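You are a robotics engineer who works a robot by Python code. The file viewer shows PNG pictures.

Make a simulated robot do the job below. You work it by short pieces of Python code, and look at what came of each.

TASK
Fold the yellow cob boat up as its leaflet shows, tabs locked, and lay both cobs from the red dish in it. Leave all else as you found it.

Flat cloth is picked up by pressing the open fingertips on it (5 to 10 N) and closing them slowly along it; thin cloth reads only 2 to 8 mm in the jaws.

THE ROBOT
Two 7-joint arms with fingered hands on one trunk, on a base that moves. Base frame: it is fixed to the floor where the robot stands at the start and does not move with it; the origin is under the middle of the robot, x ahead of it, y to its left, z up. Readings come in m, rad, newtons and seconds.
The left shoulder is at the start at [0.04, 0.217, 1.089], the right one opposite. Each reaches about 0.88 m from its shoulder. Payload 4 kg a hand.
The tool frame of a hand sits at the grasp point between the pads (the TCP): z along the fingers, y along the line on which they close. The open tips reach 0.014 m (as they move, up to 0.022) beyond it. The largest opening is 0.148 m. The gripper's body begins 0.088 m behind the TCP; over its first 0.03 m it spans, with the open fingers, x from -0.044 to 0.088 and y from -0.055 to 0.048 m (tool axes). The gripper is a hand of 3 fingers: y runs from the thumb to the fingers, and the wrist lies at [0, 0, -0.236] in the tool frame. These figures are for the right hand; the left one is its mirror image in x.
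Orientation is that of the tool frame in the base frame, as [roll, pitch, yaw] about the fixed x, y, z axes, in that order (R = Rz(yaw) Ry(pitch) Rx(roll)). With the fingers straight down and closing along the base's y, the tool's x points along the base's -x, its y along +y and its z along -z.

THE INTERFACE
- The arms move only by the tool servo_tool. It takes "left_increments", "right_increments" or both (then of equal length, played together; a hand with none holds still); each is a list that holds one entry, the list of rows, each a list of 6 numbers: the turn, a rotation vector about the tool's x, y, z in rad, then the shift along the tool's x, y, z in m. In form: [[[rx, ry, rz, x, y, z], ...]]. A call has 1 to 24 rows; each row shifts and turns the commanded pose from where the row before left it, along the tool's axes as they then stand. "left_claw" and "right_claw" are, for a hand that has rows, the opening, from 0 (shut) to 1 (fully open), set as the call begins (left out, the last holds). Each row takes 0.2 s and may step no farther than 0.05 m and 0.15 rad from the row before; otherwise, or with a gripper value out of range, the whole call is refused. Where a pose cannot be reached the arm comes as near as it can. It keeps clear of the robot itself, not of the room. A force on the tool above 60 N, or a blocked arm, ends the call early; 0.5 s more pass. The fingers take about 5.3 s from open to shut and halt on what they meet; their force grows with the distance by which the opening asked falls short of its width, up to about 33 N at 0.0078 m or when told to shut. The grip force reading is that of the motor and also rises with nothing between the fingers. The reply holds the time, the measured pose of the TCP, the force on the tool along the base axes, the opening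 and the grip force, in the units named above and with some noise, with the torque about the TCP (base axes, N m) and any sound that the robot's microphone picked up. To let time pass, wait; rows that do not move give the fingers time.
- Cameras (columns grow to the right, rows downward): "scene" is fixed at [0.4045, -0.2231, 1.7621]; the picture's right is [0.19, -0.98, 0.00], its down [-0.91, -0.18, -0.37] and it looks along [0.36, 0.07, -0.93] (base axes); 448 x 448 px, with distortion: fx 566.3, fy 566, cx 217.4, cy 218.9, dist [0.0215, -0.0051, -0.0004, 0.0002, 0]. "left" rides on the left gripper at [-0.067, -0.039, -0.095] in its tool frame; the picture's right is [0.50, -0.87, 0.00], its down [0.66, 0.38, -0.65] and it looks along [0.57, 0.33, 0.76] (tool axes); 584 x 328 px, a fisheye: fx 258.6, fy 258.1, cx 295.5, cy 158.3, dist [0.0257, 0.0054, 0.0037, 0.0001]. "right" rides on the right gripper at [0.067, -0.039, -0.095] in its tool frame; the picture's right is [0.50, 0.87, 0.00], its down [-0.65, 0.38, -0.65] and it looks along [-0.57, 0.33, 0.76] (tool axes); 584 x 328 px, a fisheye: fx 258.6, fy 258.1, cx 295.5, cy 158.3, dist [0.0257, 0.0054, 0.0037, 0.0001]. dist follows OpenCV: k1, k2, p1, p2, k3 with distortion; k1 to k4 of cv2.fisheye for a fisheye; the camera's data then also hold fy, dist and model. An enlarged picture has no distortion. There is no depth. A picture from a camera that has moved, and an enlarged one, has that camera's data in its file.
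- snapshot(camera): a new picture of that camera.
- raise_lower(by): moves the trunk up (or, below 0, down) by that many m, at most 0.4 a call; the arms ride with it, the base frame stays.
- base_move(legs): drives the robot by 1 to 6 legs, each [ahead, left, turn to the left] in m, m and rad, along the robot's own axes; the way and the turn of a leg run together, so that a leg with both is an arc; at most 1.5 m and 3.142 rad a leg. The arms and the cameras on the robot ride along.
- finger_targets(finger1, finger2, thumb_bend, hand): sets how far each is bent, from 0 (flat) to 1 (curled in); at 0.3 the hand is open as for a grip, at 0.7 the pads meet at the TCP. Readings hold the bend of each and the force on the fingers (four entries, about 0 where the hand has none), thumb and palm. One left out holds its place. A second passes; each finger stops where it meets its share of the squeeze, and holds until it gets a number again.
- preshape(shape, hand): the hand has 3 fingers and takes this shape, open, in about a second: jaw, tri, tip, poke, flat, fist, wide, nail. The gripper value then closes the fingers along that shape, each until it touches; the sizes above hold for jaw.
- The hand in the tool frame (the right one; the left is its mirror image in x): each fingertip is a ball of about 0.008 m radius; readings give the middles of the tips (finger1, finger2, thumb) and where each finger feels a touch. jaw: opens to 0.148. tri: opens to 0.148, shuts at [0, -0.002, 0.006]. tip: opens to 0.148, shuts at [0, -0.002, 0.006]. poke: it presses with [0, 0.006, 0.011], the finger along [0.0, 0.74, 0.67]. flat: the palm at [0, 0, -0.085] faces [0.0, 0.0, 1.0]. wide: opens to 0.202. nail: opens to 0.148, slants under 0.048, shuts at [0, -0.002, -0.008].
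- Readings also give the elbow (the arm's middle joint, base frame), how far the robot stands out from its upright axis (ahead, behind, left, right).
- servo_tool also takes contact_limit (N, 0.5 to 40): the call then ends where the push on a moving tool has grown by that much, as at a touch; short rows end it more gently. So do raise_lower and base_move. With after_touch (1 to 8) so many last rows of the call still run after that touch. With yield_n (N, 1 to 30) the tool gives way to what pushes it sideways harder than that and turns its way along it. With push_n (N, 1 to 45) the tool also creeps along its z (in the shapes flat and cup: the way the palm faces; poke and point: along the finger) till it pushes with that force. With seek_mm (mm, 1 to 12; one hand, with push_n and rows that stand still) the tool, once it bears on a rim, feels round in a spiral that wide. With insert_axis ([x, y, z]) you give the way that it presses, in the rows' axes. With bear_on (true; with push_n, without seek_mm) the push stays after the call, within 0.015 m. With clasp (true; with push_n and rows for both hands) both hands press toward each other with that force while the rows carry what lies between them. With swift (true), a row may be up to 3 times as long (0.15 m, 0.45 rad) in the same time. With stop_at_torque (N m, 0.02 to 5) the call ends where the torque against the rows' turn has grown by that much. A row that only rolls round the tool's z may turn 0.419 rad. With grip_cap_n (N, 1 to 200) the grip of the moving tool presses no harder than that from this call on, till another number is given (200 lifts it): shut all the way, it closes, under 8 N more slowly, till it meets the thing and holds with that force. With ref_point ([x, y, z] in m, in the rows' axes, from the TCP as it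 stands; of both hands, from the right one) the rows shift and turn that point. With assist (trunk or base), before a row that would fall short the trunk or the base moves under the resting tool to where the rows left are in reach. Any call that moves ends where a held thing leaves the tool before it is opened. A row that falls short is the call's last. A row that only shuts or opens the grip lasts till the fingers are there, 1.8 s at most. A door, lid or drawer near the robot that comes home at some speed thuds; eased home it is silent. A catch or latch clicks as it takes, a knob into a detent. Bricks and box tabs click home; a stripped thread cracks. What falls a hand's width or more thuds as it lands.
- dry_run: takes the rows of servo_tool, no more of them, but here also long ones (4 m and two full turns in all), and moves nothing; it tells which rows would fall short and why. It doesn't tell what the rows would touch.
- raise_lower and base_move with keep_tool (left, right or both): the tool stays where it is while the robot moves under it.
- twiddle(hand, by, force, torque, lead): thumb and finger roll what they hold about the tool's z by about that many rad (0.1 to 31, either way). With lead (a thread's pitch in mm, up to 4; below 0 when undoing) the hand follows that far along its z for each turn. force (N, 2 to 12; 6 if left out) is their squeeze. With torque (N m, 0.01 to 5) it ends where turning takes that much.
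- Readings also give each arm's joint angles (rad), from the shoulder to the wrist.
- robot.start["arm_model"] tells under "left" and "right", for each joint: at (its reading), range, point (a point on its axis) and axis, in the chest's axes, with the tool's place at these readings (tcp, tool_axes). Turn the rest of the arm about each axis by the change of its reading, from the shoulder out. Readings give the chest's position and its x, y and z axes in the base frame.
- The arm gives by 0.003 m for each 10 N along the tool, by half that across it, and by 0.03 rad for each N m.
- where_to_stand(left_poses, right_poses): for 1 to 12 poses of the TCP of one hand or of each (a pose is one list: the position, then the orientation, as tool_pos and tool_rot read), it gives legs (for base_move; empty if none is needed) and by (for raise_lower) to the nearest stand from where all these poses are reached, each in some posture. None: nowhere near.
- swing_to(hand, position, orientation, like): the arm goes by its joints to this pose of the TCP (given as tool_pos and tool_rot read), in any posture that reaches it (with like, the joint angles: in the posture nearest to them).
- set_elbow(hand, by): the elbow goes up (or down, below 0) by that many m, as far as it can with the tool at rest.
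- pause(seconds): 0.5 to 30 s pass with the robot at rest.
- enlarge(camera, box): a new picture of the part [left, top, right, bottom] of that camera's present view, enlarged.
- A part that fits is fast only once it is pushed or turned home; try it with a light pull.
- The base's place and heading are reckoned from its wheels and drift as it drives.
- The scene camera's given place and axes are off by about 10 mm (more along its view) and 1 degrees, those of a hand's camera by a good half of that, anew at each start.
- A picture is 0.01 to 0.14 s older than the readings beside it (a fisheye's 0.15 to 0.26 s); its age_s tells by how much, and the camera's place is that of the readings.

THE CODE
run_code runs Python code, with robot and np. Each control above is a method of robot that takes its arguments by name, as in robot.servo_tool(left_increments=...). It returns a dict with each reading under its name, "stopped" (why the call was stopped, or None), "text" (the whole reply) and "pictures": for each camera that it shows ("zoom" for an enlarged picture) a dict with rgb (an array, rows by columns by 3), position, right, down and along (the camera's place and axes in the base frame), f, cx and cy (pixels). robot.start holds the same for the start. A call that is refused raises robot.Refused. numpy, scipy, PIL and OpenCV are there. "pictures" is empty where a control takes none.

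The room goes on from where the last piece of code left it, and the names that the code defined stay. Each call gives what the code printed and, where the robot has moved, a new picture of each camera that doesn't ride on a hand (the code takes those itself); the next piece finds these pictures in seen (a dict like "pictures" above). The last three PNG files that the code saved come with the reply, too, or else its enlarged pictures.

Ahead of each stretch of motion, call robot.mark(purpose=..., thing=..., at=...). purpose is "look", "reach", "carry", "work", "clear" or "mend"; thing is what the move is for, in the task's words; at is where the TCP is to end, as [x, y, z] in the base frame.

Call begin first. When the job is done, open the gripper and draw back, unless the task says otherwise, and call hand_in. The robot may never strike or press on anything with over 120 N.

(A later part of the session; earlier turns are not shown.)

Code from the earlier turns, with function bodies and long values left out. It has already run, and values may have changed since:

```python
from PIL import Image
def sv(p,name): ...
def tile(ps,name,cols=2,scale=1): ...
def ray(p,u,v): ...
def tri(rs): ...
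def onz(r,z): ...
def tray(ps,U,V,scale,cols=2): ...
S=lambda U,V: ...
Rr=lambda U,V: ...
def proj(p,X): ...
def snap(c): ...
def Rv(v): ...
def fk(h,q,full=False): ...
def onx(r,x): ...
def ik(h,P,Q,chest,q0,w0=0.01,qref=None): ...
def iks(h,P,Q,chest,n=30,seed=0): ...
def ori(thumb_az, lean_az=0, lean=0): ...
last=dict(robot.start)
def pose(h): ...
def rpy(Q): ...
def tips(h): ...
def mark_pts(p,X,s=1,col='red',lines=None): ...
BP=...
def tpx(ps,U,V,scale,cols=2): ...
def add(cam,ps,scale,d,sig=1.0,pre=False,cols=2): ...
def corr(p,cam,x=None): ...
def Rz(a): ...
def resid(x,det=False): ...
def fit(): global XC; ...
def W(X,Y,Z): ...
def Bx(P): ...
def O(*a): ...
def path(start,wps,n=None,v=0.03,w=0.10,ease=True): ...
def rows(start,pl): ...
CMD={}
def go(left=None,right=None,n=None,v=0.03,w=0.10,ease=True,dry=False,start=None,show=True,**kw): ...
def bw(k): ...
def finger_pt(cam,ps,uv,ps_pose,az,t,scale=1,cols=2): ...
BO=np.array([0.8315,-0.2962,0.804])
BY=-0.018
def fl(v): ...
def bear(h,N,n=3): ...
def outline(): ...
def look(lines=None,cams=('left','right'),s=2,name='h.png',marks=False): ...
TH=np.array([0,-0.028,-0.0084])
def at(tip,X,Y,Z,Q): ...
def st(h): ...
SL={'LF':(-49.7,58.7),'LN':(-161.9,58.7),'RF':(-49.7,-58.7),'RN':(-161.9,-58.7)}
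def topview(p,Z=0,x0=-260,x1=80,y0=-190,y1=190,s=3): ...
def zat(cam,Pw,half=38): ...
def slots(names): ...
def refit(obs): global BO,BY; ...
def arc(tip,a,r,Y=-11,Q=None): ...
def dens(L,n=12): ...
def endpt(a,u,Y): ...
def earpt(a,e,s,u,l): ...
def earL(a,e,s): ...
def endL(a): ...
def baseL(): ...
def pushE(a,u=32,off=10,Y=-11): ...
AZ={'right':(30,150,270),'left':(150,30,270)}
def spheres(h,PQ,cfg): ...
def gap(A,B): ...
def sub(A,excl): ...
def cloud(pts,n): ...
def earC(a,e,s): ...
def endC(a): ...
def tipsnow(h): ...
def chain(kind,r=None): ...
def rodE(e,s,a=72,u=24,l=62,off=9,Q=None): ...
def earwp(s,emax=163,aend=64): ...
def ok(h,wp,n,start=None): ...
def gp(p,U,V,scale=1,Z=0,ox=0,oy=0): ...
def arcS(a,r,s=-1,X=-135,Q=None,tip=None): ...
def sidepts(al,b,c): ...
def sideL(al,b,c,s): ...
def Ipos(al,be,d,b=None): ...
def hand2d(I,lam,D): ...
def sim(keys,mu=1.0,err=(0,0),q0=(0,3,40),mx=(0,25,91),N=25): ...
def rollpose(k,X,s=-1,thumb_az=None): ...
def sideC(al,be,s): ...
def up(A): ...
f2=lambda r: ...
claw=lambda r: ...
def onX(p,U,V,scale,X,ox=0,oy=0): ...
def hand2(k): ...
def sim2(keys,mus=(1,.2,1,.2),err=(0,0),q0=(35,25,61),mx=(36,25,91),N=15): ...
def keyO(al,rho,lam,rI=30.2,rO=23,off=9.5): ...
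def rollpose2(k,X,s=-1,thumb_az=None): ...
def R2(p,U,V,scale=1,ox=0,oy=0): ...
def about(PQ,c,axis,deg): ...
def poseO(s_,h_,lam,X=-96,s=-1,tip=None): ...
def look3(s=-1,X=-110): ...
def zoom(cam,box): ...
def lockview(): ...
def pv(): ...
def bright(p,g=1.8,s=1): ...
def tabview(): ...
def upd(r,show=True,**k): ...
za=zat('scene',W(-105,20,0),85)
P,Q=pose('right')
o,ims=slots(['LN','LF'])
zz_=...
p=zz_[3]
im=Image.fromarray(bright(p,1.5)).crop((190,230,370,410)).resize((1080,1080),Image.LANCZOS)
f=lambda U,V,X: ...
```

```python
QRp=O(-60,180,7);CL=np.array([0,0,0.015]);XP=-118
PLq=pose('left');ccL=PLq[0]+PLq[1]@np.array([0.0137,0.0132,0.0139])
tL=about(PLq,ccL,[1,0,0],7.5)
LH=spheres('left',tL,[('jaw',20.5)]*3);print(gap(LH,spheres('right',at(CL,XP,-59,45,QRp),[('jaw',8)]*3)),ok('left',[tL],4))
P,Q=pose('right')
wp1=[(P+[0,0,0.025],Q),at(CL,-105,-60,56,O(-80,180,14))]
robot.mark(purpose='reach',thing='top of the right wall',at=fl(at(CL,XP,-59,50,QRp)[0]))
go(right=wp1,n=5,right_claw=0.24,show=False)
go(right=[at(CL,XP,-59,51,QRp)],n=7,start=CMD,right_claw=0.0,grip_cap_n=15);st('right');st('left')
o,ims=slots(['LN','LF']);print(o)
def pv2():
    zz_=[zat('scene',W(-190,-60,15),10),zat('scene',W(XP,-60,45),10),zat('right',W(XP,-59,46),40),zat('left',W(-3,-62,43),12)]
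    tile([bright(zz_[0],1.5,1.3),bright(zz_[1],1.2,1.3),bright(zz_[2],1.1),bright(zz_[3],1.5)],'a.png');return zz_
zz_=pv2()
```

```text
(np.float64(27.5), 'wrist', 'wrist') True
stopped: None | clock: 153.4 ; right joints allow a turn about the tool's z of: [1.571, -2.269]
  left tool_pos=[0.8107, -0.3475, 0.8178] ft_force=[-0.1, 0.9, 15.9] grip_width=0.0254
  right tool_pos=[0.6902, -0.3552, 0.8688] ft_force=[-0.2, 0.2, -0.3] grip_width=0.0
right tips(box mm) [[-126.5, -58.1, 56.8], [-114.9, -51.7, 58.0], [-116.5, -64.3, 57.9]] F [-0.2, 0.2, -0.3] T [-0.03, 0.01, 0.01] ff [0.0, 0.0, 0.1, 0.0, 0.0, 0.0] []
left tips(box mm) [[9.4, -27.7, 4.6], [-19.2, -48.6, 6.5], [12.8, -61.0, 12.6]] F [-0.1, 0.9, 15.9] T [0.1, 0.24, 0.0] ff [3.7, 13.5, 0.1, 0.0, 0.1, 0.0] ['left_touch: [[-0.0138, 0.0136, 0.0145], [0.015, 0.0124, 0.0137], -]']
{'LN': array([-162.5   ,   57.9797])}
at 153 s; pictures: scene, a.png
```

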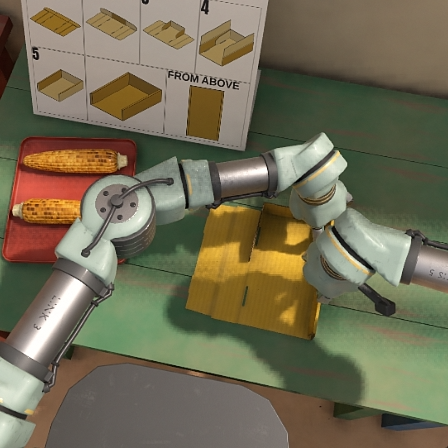

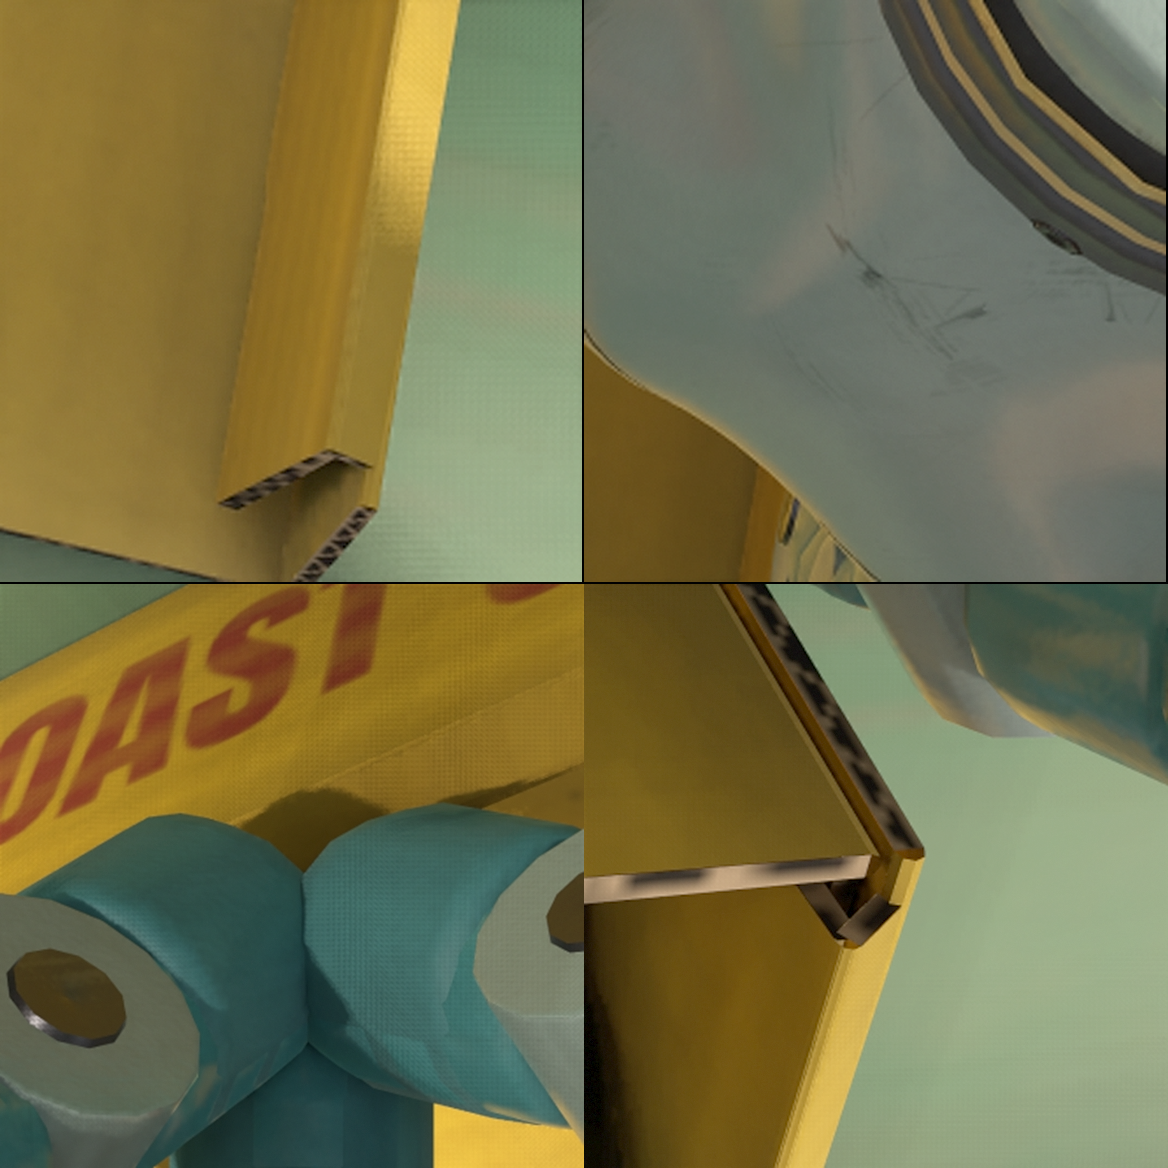

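```python
PLq=pose('left');ccL=PLq[0]+PLq[1]@np.array([0.0145,0.0128,0.0139])
tL=about(PLq,ccL,[1,0,0],7.5);tL=(tL[0]+Rz(BY)@[0,-0.0007,0],tL[1])
if ok('left',[tL],5):
    robot.mark(purpose='work',thing='tabs of the right flap',at=fl(tL[0]))
    go(left=[tL],n=6,ease=False,push_n=16,bear_on=True,insert_axis=fl(PLq[1].T@[0,0,-1]));st('left');st('right')
o,ims=slots(['LN','LF']);print(o,last['left_joint angles'])
zz_=pv2()
```

```text
stopped: None | clock: 155.3 ; left joints allow a turn about the tool's z of: [2.618, -3.491]
  left tool_pos=[0.8121, -0.3494, 0.8186] ft_force=[0.6, 1.6, 16.4] grip_width=0.0251
  right tool_pos=[0.6904, -0.3548, 0.8689] ft_force=[0.3, 0.6, 0.4] grip_width=0.0
left tips(box mm) [[11.2, -27.1, 7.9], [-18.3, -48.6, 7.2], [14.2, -62.6, 11.2]] F [0.6, 1.6, 16.4] T [-0.03, 0.29, -0.12] ff [0.2, 18.8, 0.0, 0.0, 0.1, 0.0] ['left_touch: [-, [0.014, 0.0143, 0.0145], -]']
right tips(box mm) [[-126.5, -57.5, 58.1], [-114.7, -50.5, 59.7], [-115.6, -64.1, 59.1]] F [0.3, 0.6, 0.4] T [-0.01, 0.01, -0.04] ff [0.1, 0.1, 0.1, 0.0, 0.1, 0.0] []
{'LN': array([-162.5   ,   57.7937])} [1.573, -0.312, -1.728, 0.794, -1.962, 1.597, -0.354]
at 155 s; pictures: scene, a.png
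```

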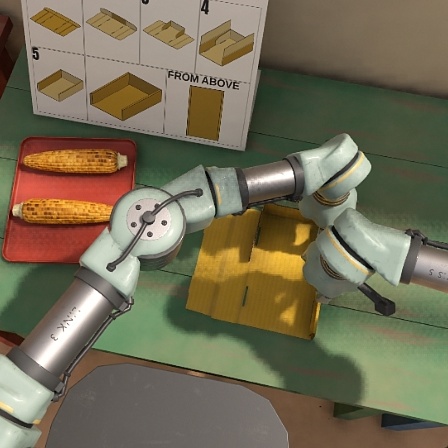

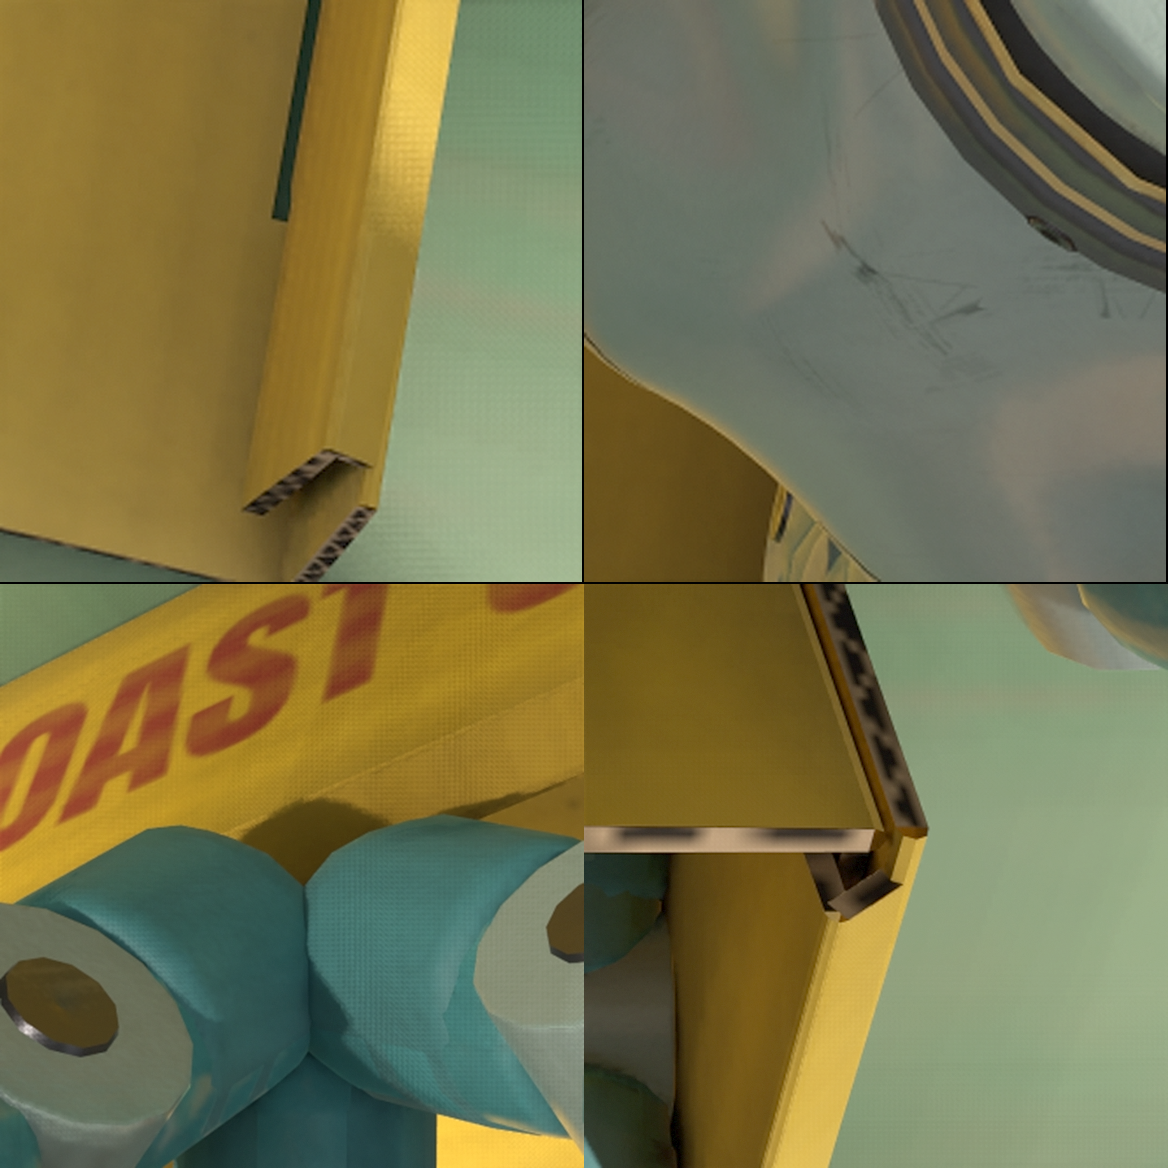

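```python
BO=W(-0.6,-0.9,0)
P,Q=pose('right');c=Bx(tips('right').mean(0));print(c)
d=Rz(BY)@np.array([0,-59.2-c[1],0])/1000
robot.mark(purpose='work',thing='tabs of the right flap',at=fl(P+d+[0,0,-0.007]))
go(right=[(P+d+[0,0,-0.001],Q),(P+d+[0,0,-0.012],Q)],n=8,ease=False,contact_limit=12);st('right');st('left')
zz_=pv2()
```

```text
[-118.3485  -56.4499   58.9911]
stopped: None | clock: 157.6 ; right joints allow a turn about the tool's z of: [1.571, -2.094]
  left tool_pos=[0.8099, -0.3503, 0.8185] ft_force=[0.7, 2.5, 16.0] grip_width=0.025
  right tool_pos=[0.6867, -0.3574, 0.8627] ft_force=[-3.0, 0.0, 11.2] grip_width=0.0002
right tips(box mm) [[-129.5, -59.2, 52.7], [-117.7, -52.3, 53.5], [-118.6, -66.0, 52.9]] F [-3.0, 0.0, 11.2] T [0.01, 0.08, 0.0] ff [15.6, 0.0, 0.0, 0.0, 0.0, 0.0] ['right_touch: [[0.0037, 0.0022, 0.0116], -, -]']
left tips(box mm) [[9.2, -28.1, 8.0], [-19.0, -49.2, 6.5], [12.7, -62.7, 11.2]] F [0.7, 2.5, 16.0] T [-0.01, 0.27, -0.08] ff [0.1, 19.3, 0.1, 0.0, 0.1, 0.0] ['left_touch: [-, [0.014, 0.013, 0.014], -]']
at 158 s; pictures: scene, a.png
```

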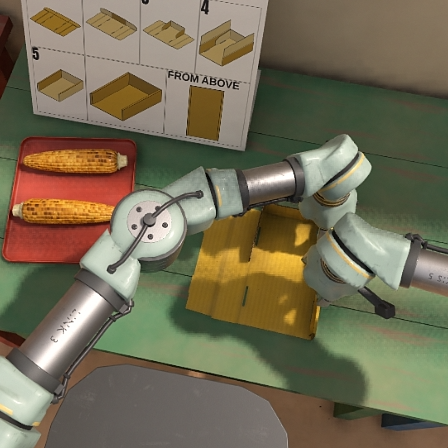

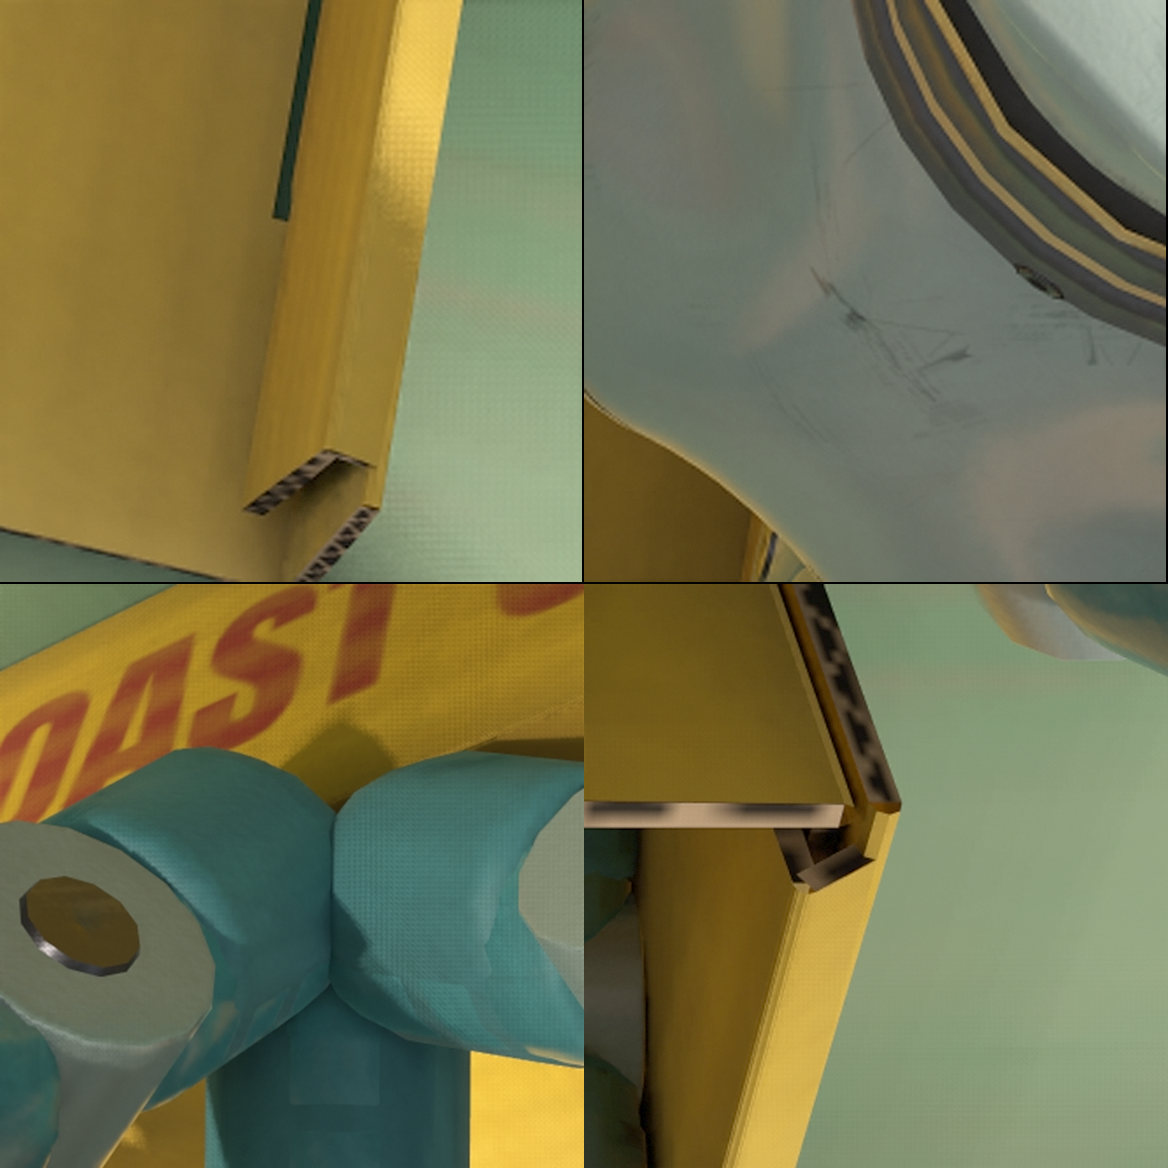

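```python
def tilt(p,a,b):
    A=onX(p,*a,1,-4,584,584);B=onX(p,*b,1,-4,584,584);d=B-A;print('strip',d[1:].round(2),'tilt',np.degrees(np.arctan2(d[2],abs(d[1]))).round(1))
tilt(zz_[3],(875,860),(815,892))
P,Q=CMD['right']
go(right=[(P+[0,0,-0.009],Q)],n=8,ease=False,start=CMD,contact_limit=22);st('right');st('left')
zz_=pv2()
```

```text
strip [3.82 2.32] tilt 31.3
stopped: None | clock: 159.6 ; right joints allow a turn about the tool's z of: [1.571, -5.236]
  left tool_pos=[0.8099, -0.3501, 0.8182] ft_force=[1.9, 2.1, 15.7] grip_width=0.0251
  right tool_pos=[0.6868, -0.3577, 0.8585] ft_force=[-7.4, -0.4, 19.5] grip_width=0.0036
right tips(box mm) [[-127.6, -59.6, 50.6], [-117.6, -52.6, 49.3], [-117.9, -66.3, 50.2]] F [-7.4, -0.4, 19.5] T [0.03, 0.14, 0.0] ff [24.5, 0.0, 0.0, 0.0, 0.0, 0.0] ['right_touch: [[0.0017, 0.0028, 0.0104], -, -]']
left tips(box mm) [[9.2, -27.9, 7.8], [-18.9, -49.9, 6.3], [12.7, -62.5, 10.9]] F [1.9, 2.1, 15.7] T [0.01, 0.17, -0.08] ff [0.1, 21.5, 0.0, 0.0, 0.0, 0.0] ['left_touch: [-, [0.014, 0.0125, 0.0143], -]']
at 160 s; pictures: scene, a.png
```

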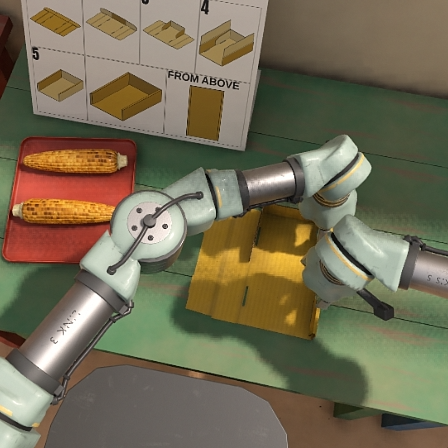

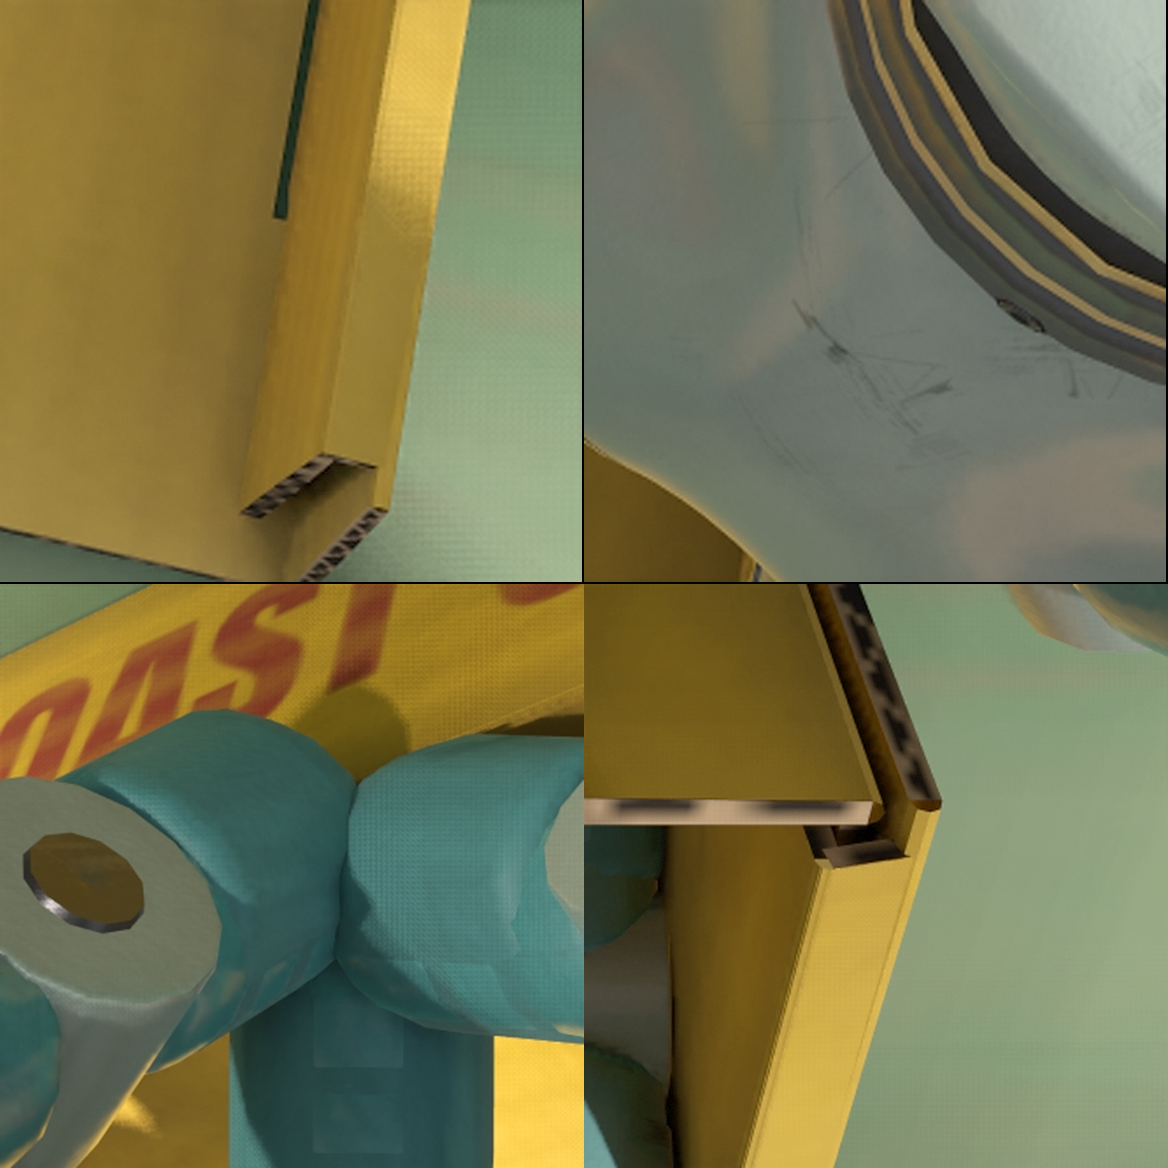

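```python
tilt(zz_[3],(910,857),(832,868))
P,Q=CMD['right']
go(right=[(P+[-0.001,0,-0.005],Q)],n=6,ease=False,start=CMD,contact_limit=15);st('right');st('left')
zz_=pv2()
```

```text
strip [4.42 0.81] tilt 10.4
*** heard: click, click
stopped: None | clock: 161.8 ; right joints allow a turn about the tool's z of: [1.571, -5.236] ; heard: click, click
  left tool_pos=[0.8097, -0.3499, 0.8184] ft_force=[2.3, 2.9, 16.4] grip_width=0.025
  right tool_pos=[0.6852, -0.357, 0.8567] ft_force=[-9.4, -2.1, 31.0] grip_width=0.0
right tips(box mm) [[-127.9, -59.1, 50.3], [-119.4, -52.7, 47.3], [-119.6, -65.1, 47.6]] F [-9.4, -2.1, 31.0] T [-0.04, 0.05, -0.02] ff [43.5, 0.0, 0.0, 0.0, 0.0, 0.0] ['right_touch: [[0.0007, 0.0008, 0.0079], -, -]']
left tips(box mm) [[9.0, -27.7, 7.9], [-18.2, -48.9, 6.9], [12.5, -62.3, 11.1]] F [2.3, 2.9, 16.4] T [-0.01, 0.23, -0.14] ff [0.0, 22.9, 0.0, 0.1, 0.0, 0.0] ['left_touch: [-, [0.0139, 0.0132, 0.0151], -]']
at 162 s; pictures: scene, a.png
```

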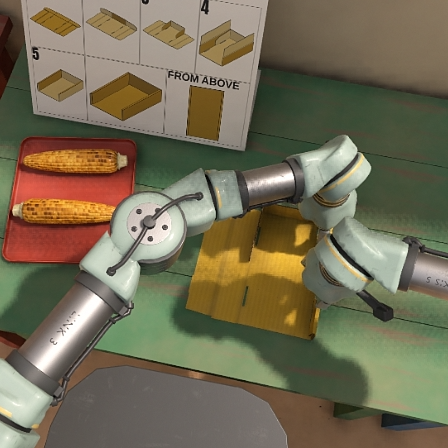

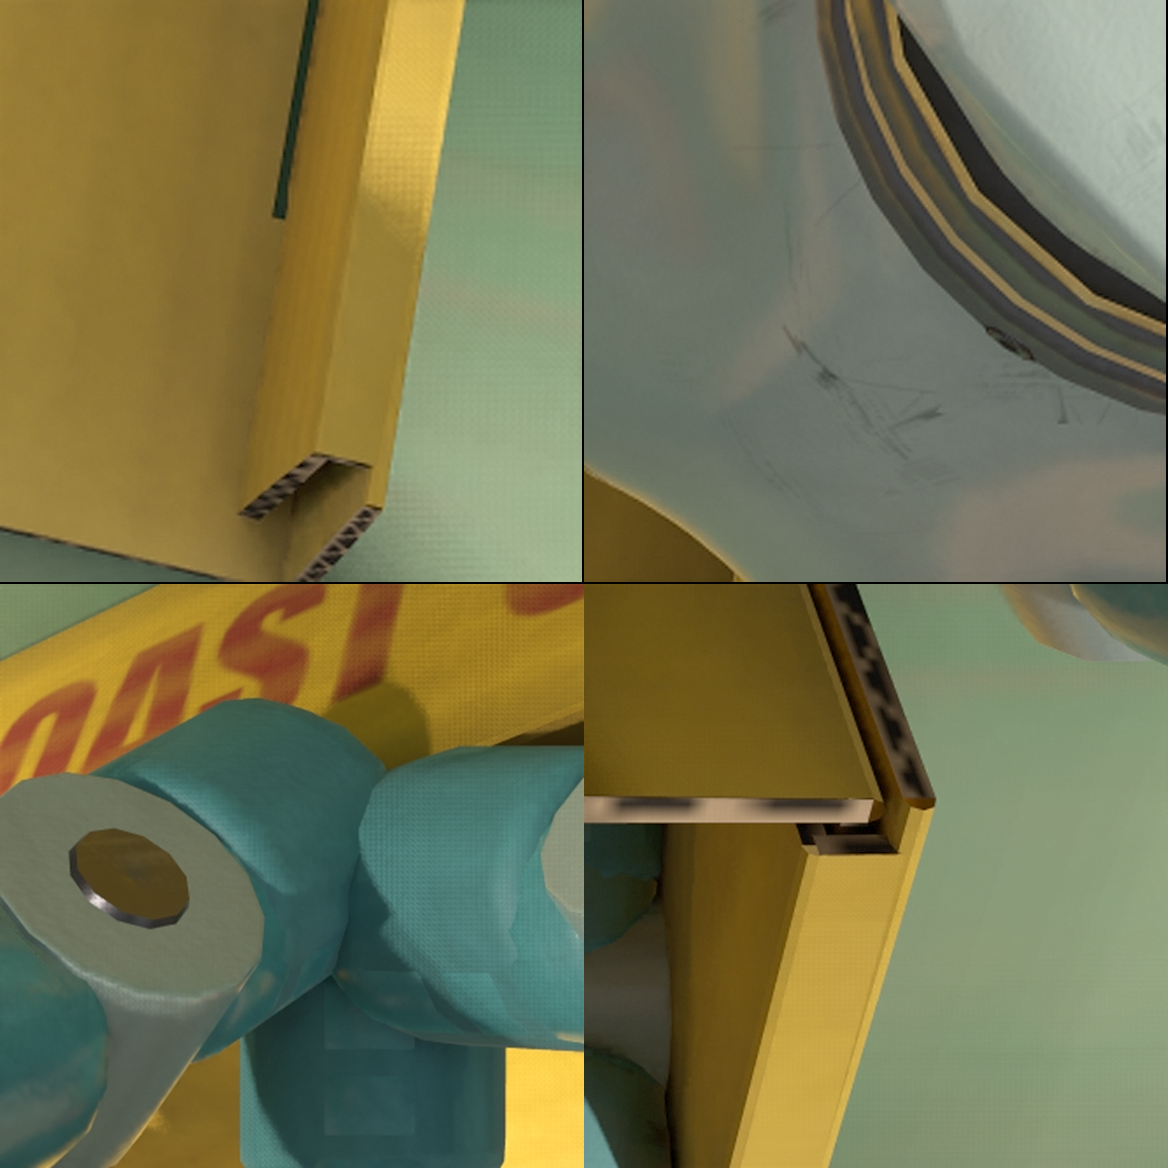

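```python
P,Q=CMD['right']
go(right=[(P+[0.001,0,0.012],Q)],n=4,ease=False,start=CMD,show=False)
PL,QL=pose('left');QnL=O(90,90,7);XN=-88
wpL=[(PL+Rz(BY)@[0.002,0.004,0.015],QL),(PL+Rz(BY)@[0.003,0.012,0.068],O(-58,105,12)),(W(-30,50,88),O(0,100,10)),(W(XN,140,62),QnL)]
robot.mark(purpose='reach',thing='left flap of the yellow cob boat',at=fl(wpL[-1][0]))
RH=spheres('right',pose('right'),[('jaw',8)]*3)
pl_=path((PL,QL),wpL,24);print(min(gap(spheres('left',a,[('jaw',20.5)]*3),RH) for a in pl_),np.linalg.norm(np.array(rows((PL,QL),pl_))[:,:3],axis=1).max())
if ok('left',wpL,24):
    go(left=wpL,n=24);st('left');st('right');print(last['left_joint angles'])
o,ims=slots(['LN','LF']);print(o)
if len(o)>=2: refit([(SL[k],v) for k,v in o.items()])
za=zat('scene',W(-100,0,0),75);zb=zat('scene',W(-190,-60,15),10)
tile([mark_pts(za,None,1.7,lines=[baseL(),endL(90),earL(90,90,1)]),bright(zb,1.4,1.7)],'a.png')
```

```text
(np.float64(31.3), 'wrist', 'wrist') 0.12256150530479507
stopped: None | clock: 168.2 ; left joints allow a turn about the tool's z of: [5.411, -1.047]
  left tool_pos=[0.7302, -0.1594, 0.8592] ft_force=[-0.2, -0.1, -0.2] grip_width=0.0253
  right tool_pos=[0.6889, -0.3577, 0.8585] ft_force=[-0.6, 0.2, 5.8] grip_width=0.0
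left tips(box mm) [[-106.6, 128.9, 50.9], [-70.6, 128.4, 49.7], [-89.1, 158.8, 47.1]] F [-0.2, -0.1, -0.2] T [0.03, -0.01, 0.01] ff [0.1, 0.0, 0.0, 0.0, 0.0, 0.0] []
right tips(box mm) [[-124.8, -59.7, 51.1], [-115.2, -54.3, 48.2], [-115.8, -65.6, 49.4]] F [-0.6, 0.2, 5.8] T [0.01, 0.04, 0.03] ff [0.0, 0.0, 0.0, 0.0, 0.0, 0.1] []
[1.494, 0.326, -1.415, 1.752, -2.234, 1.943, 2.314]
{'LN': array([-159.25  ,   58.5257]), 'LF': array([-46.625 ,  58.8488])}
shift [3.0305 0.291 ] turn deg 0.1643921795711925 res 0.2127309136520239
at 168 s; pictures: scene, a.png
```

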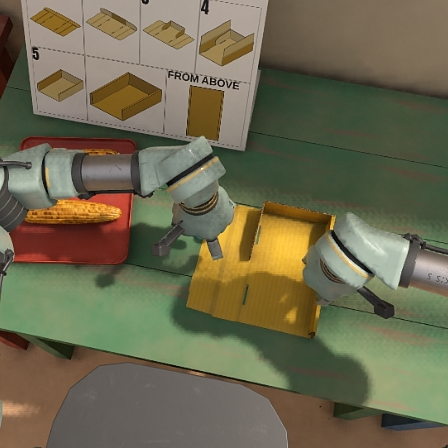

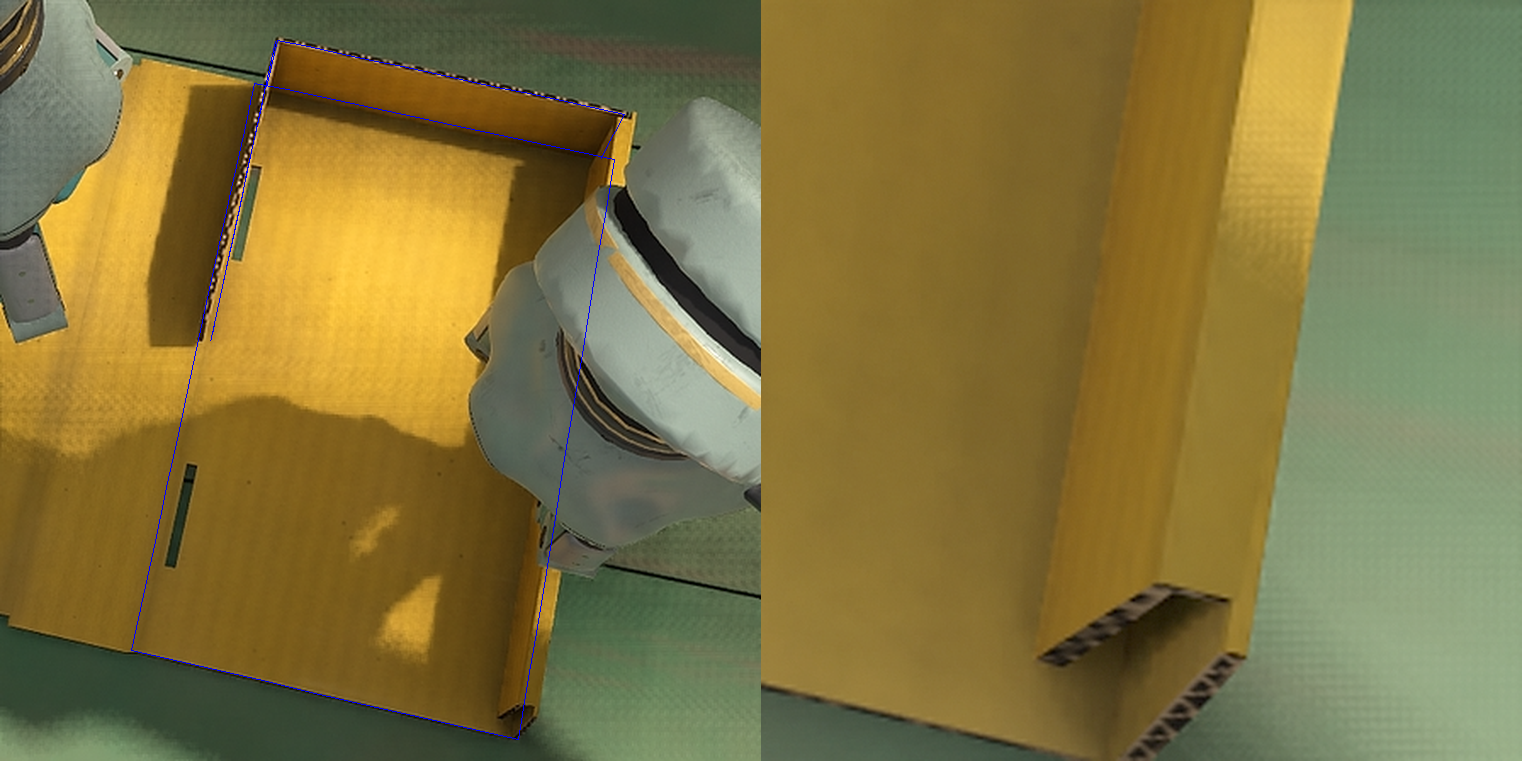

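```python
import inspect
st('left');st('right')
print(pose('left'),pose('right'))
p=zat('scene',W(-105,20,20),110)
tile([mark_pts(p,None,2.0,lines=[baseL()])],'a.png')
ps=look()
print(AZ, SL)
```

```text
left tips(box mm) [[-109.3, 128.9, 50.9], [-73.3, 128.3, 49.7], [-91.7, 158.7, 47.1]] F [-0.2, -0.1, -0.2] T [0.03, -0.01, 0.01] ff [0.1, 0.0, 0.0, 0.0, 0.0, 0.0] []
right tips(box mm) [[-128.0, -59.7, 51.1], [-118.3, -54.2, 48.2], [-119.1, -65.6, 49.4]] F [-0.6, 0.2, 5.8] T [0.01, 0.04, 0.03] ff [0.0, 0.0, 0.0, 0.0, 0.0, 0.1] []
(array([ 0.7302, -0.1594,  0.8592]), array([[ 0.9989, -0.047 , -0.0026],
       [-0.047 , -0.9917, -0.1193],
       [ 0.003 ,  0.1193, -0.9929]])) (array([ 0.6889, -0.3577,  0.8585]), array([[-0.8851, -0.4484,  0.1247],
       [-0.4525,  0.8918, -0.0054],
       [-0.1088, -0.0612, -0.9922]]))
{'right': (30, 150, 270), 'left': (150, 30, 270)} {'LF': (-49.7, 58.7), 'LN': (-161.9, 58.7), 'RF': (-49.7, -58.7), 'RN': (-161.9, -58.7)}
at 168 s; pictures: a.png, h.png
```

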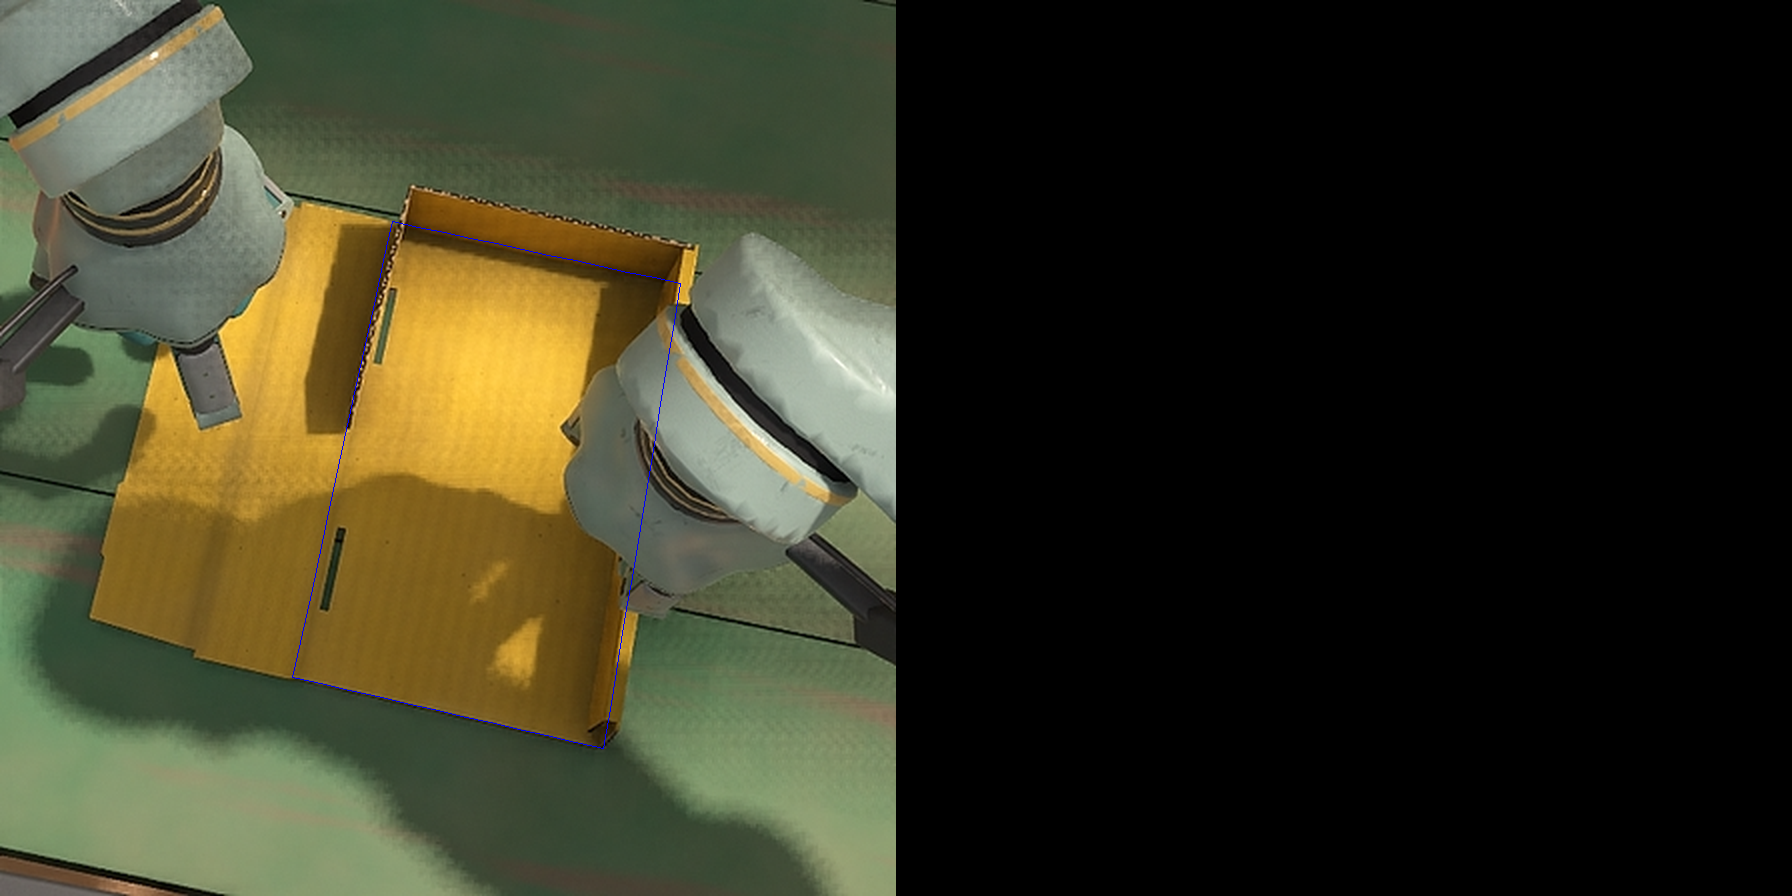

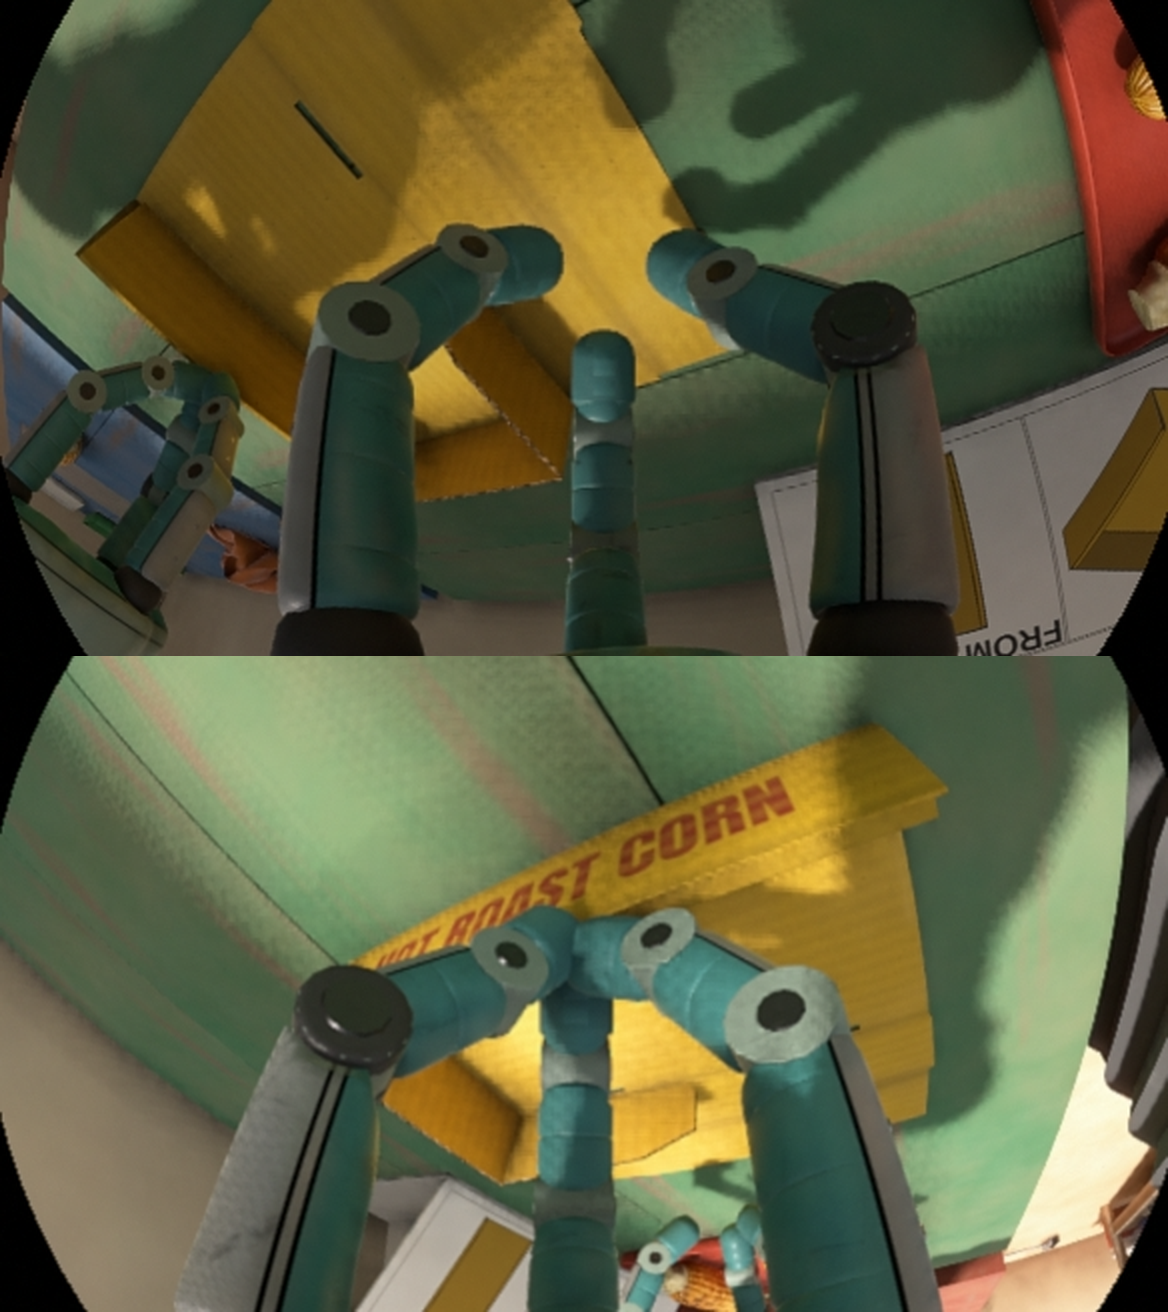

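```python
QH=O(-90,90,3)
TC=np.array([0,0,0.006])
for X in (-55,-60,-65):
    PH=at(TC,X,-48,8,QH)
    S=spheres('right',PH,[('jaw',31)]*3)
    wallR=cloud([(x,y,z) for x in np.arange(-211,1,4) for y in (-65,-56) for z in np.linspace(0,44,8)],'wallR')
    print(X,gap(S,endC(90)),gap(S,wallR), S[0][:54,1].max())
    for nm,PL in (('D',poseO(-7.5,30,-3,-140,1)),('nail97',arcS(97,40.5,1,-88,QnL))):
        print('  ',nm,gap(S,spheres('left',PL,[('jaw',30)]*3)))
print(Bx(CMD['left'][0]),Bx(CMD['right'][0]),Bx(pose('left')[0]),Bx(pose('right')[0]))
print(chain('jaw',31),chain('jaw',8))
out,ims=slots(['LN','LF']);print(out)
print(last['text'])
```

```text
-55 (np.float64(1.3), 'f1.1', 'end') (np.float64(5.3), 'f2.2', 'wallR') -17.215380303152582
   D (np.float64(4.5), 'wrist', 'wrist')
   nail97 (np.float64(45.5), 'wrist', 'wrist')
-60 (np.float64(5.9), 'f1.1', 'end') (np.float64(5.3), 'f2.2', 'wallR') -17.215380303152617
   D (np.float64(0.8), 'wrist', 'wrist')
   nail97 (np.float64(44.5), 'wrist', 'wrist')
-65 (np.float64(10.3), 'f1.0', 'end') (np.float64(5.4), 'f2.2', 'wallR') -17.21538030315259
   D (np.float64(-2.7), 'wrist', 'wrist')
   nail97 (np.float64(43.7), 'wrist', 'wrist')
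[-90.6293 139.9696  62.    ] [-121.8511  -59.8488   50.9   ] [-91.4064 139.9769  55.2   ] [-123.2033  -60.0669   54.5   ]
[[ 38.     -88.    ]
 [ 56.5546 -42.6488]
 [ 41.7377 -12.0472]
 [ 31.       6.    ]] [[ 38.     -88.    ]
 [ 38.774  -39.0061]
 [ 22.5878  -9.1061]
 [  8.       6.    ]]
{'LN': array([-162.    ,   58.7495]), 'LF': array([-49.625 ,  58.6079])}
clock: 168.2
left_tool_pos: [0.7302, -0.1594, 0.8592]
left_tool_rot: [3.022, -0.003, -0.047]
left_ft_force: [-0.2, -0.1, -0.2]
left_wrist_torque: [0.03, -0.01, 0.01]
left_grip_width: 0.0253
left_finger_force: 0.1
left_shape: jaw
left_bend: [0.63, 0.63, 0.63]
left_finger forces: [0.1, 0.0, 0.0, 0.0, 0.0, 0.0]
left_fingertips: [[-0.0179, 0.0105, 0.0055], [0.0181, 0.0109, 0.0069], [-0.0003, -0.0196, 0.0058]]
left_joint angles: [1.494, 0.326, -1.415, 1.752, -2.234, 1.943, 2.314]
left_elbow: [0.6556, 0.1351, 1.0571]
right_tool_pos: [0.6889, -0.3577, 0.8585]
right_tool_rot: [-3.08, 0.109, -2.669]
right_ft_force: [-0.6, 0.2, 5.8]
right_wrist_torque: [0.01, 0.04, 0.03]
right_grip_width: 0.0
right_finger_force: 15.1
right_shape: jaw
right_bend: [0.72, 0.7, 0.7]
right_finger forces: [0.0, 0.0, 0.0, 0.0, 0.0, 0.1]
right_fingertips: [[0.0043, 0.0029, 0.0028], [-0.0064, 0.0031, 0.0069], [-0.0003, -0.0065, 0.0056]]
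right_joint angles: [1.822, 0.768, -1.847, 2.187, -2.103, 1.641, 2.014]
right_elbow: [0.5745, -0.6194, 1.1404]
left joints allow a turn about the tool's z of: [5.411, -1.047]
trunk travel left (down, up): [-0.256, 0.249]
robot x, y, heading: [0.262, -0.1658, -0.006]
stands out: [0.532, 0.276, 0.366, 0.521]
chest position: [0.2638, -0.1683, 1.0794]
chest axes: [[1.0, -0.0042, -0.0038], [0.0042, 1.0, 0.0006], [0.0038, -0.0006, 1.0]]
at 168 s; pictures: 481_zoom.png, 482_zoom.png
```

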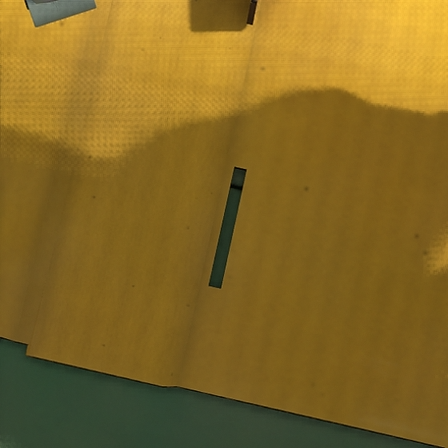

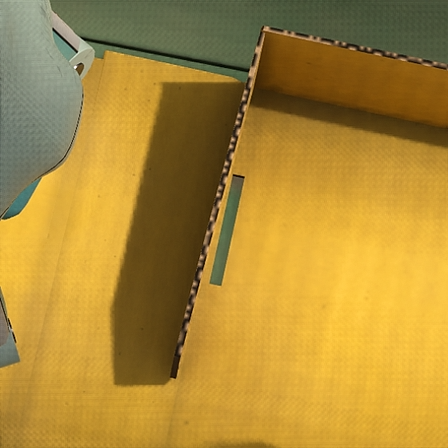

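```python
QH=O(-90,90,1.5);XH,YH=-59,-47
robot.mark(purpose='reach',thing='left flap of the yellow cob boat',at=fl(at(TH,XN,166,11,QnL)[0]))
upd(robot.preshape(shape='nail',hand='left'),False)
P,Q=pose('right')
PL=at(TH,XN,166,11,QnL)
robot.mark(purpose='reach',thing='floor of the yellow cob boat, to hold it down',at=fl(at(TC,XH,YH,8,QH)[0]))
L0=pose('left')
go(left=[(L0[0]*0.9+PL[0]*0.1,QnL)],right=[(P+[0.002,0,0.013],Q)],n=3,left_claw=0.27,show=False)
go(left=[(L0[0]*0.4+PL[0]*0.6,QnL)],right=[at(TC,XH,YH,60,QH)],n=9,start=CMD,left_claw=0.27,right_claw=claw(31),grip_cap_n=200)
st('left');st('right')
z1=zat('left',W(-130,-58,20),70);p=zat('scene',W(-105,20,20),110)
tile([mark_pts(z1,None,2.0),mark_pts(p,None,2.0,lines=[baseL()])],'a.png')
ps=look(cams=('right',))
```

```text
stopped: None | clock: 172.7 ; left joints allow a turn about the tool's z of: [5.411, -1.047] ; right joints allow a turn about the tool's z of: [1.396, -5.236]
  left tool_pos=[0.7328, -0.1618, 0.8282] ft_force=[-0.4, 0.0, 0.0] grip_width=0.0393
  right tool_pos=[0.7534, -0.3462, 0.8682] ft_force=[0.7, 0.2, -0.2] grip_width=0.0458
left tips(box mm) [[-112.7, 124.6, 34.4], [-64.5, 124.7, 34.5], [-88.3, 165.8, 29.1]] F [-0.4, 0.0, 0.0] T [0.0, -0.01, -0.02] ff [0.0, 0.0, 0.0, 0.0, 0.0, 0.1] []
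right tips(box mm) [[-87.0, -29.7, 57.5], [-32.4, -30.8, 57.9], [-59.3, -76.8, 59.4]] F [0.7, 0.2, -0.2] T [-0.01, -0.03, -0.02] ff [0.0, 0.0, 0.0, 0.1, 0.1, 0.0] []
at 173 s; pictures: scene, h.png
```

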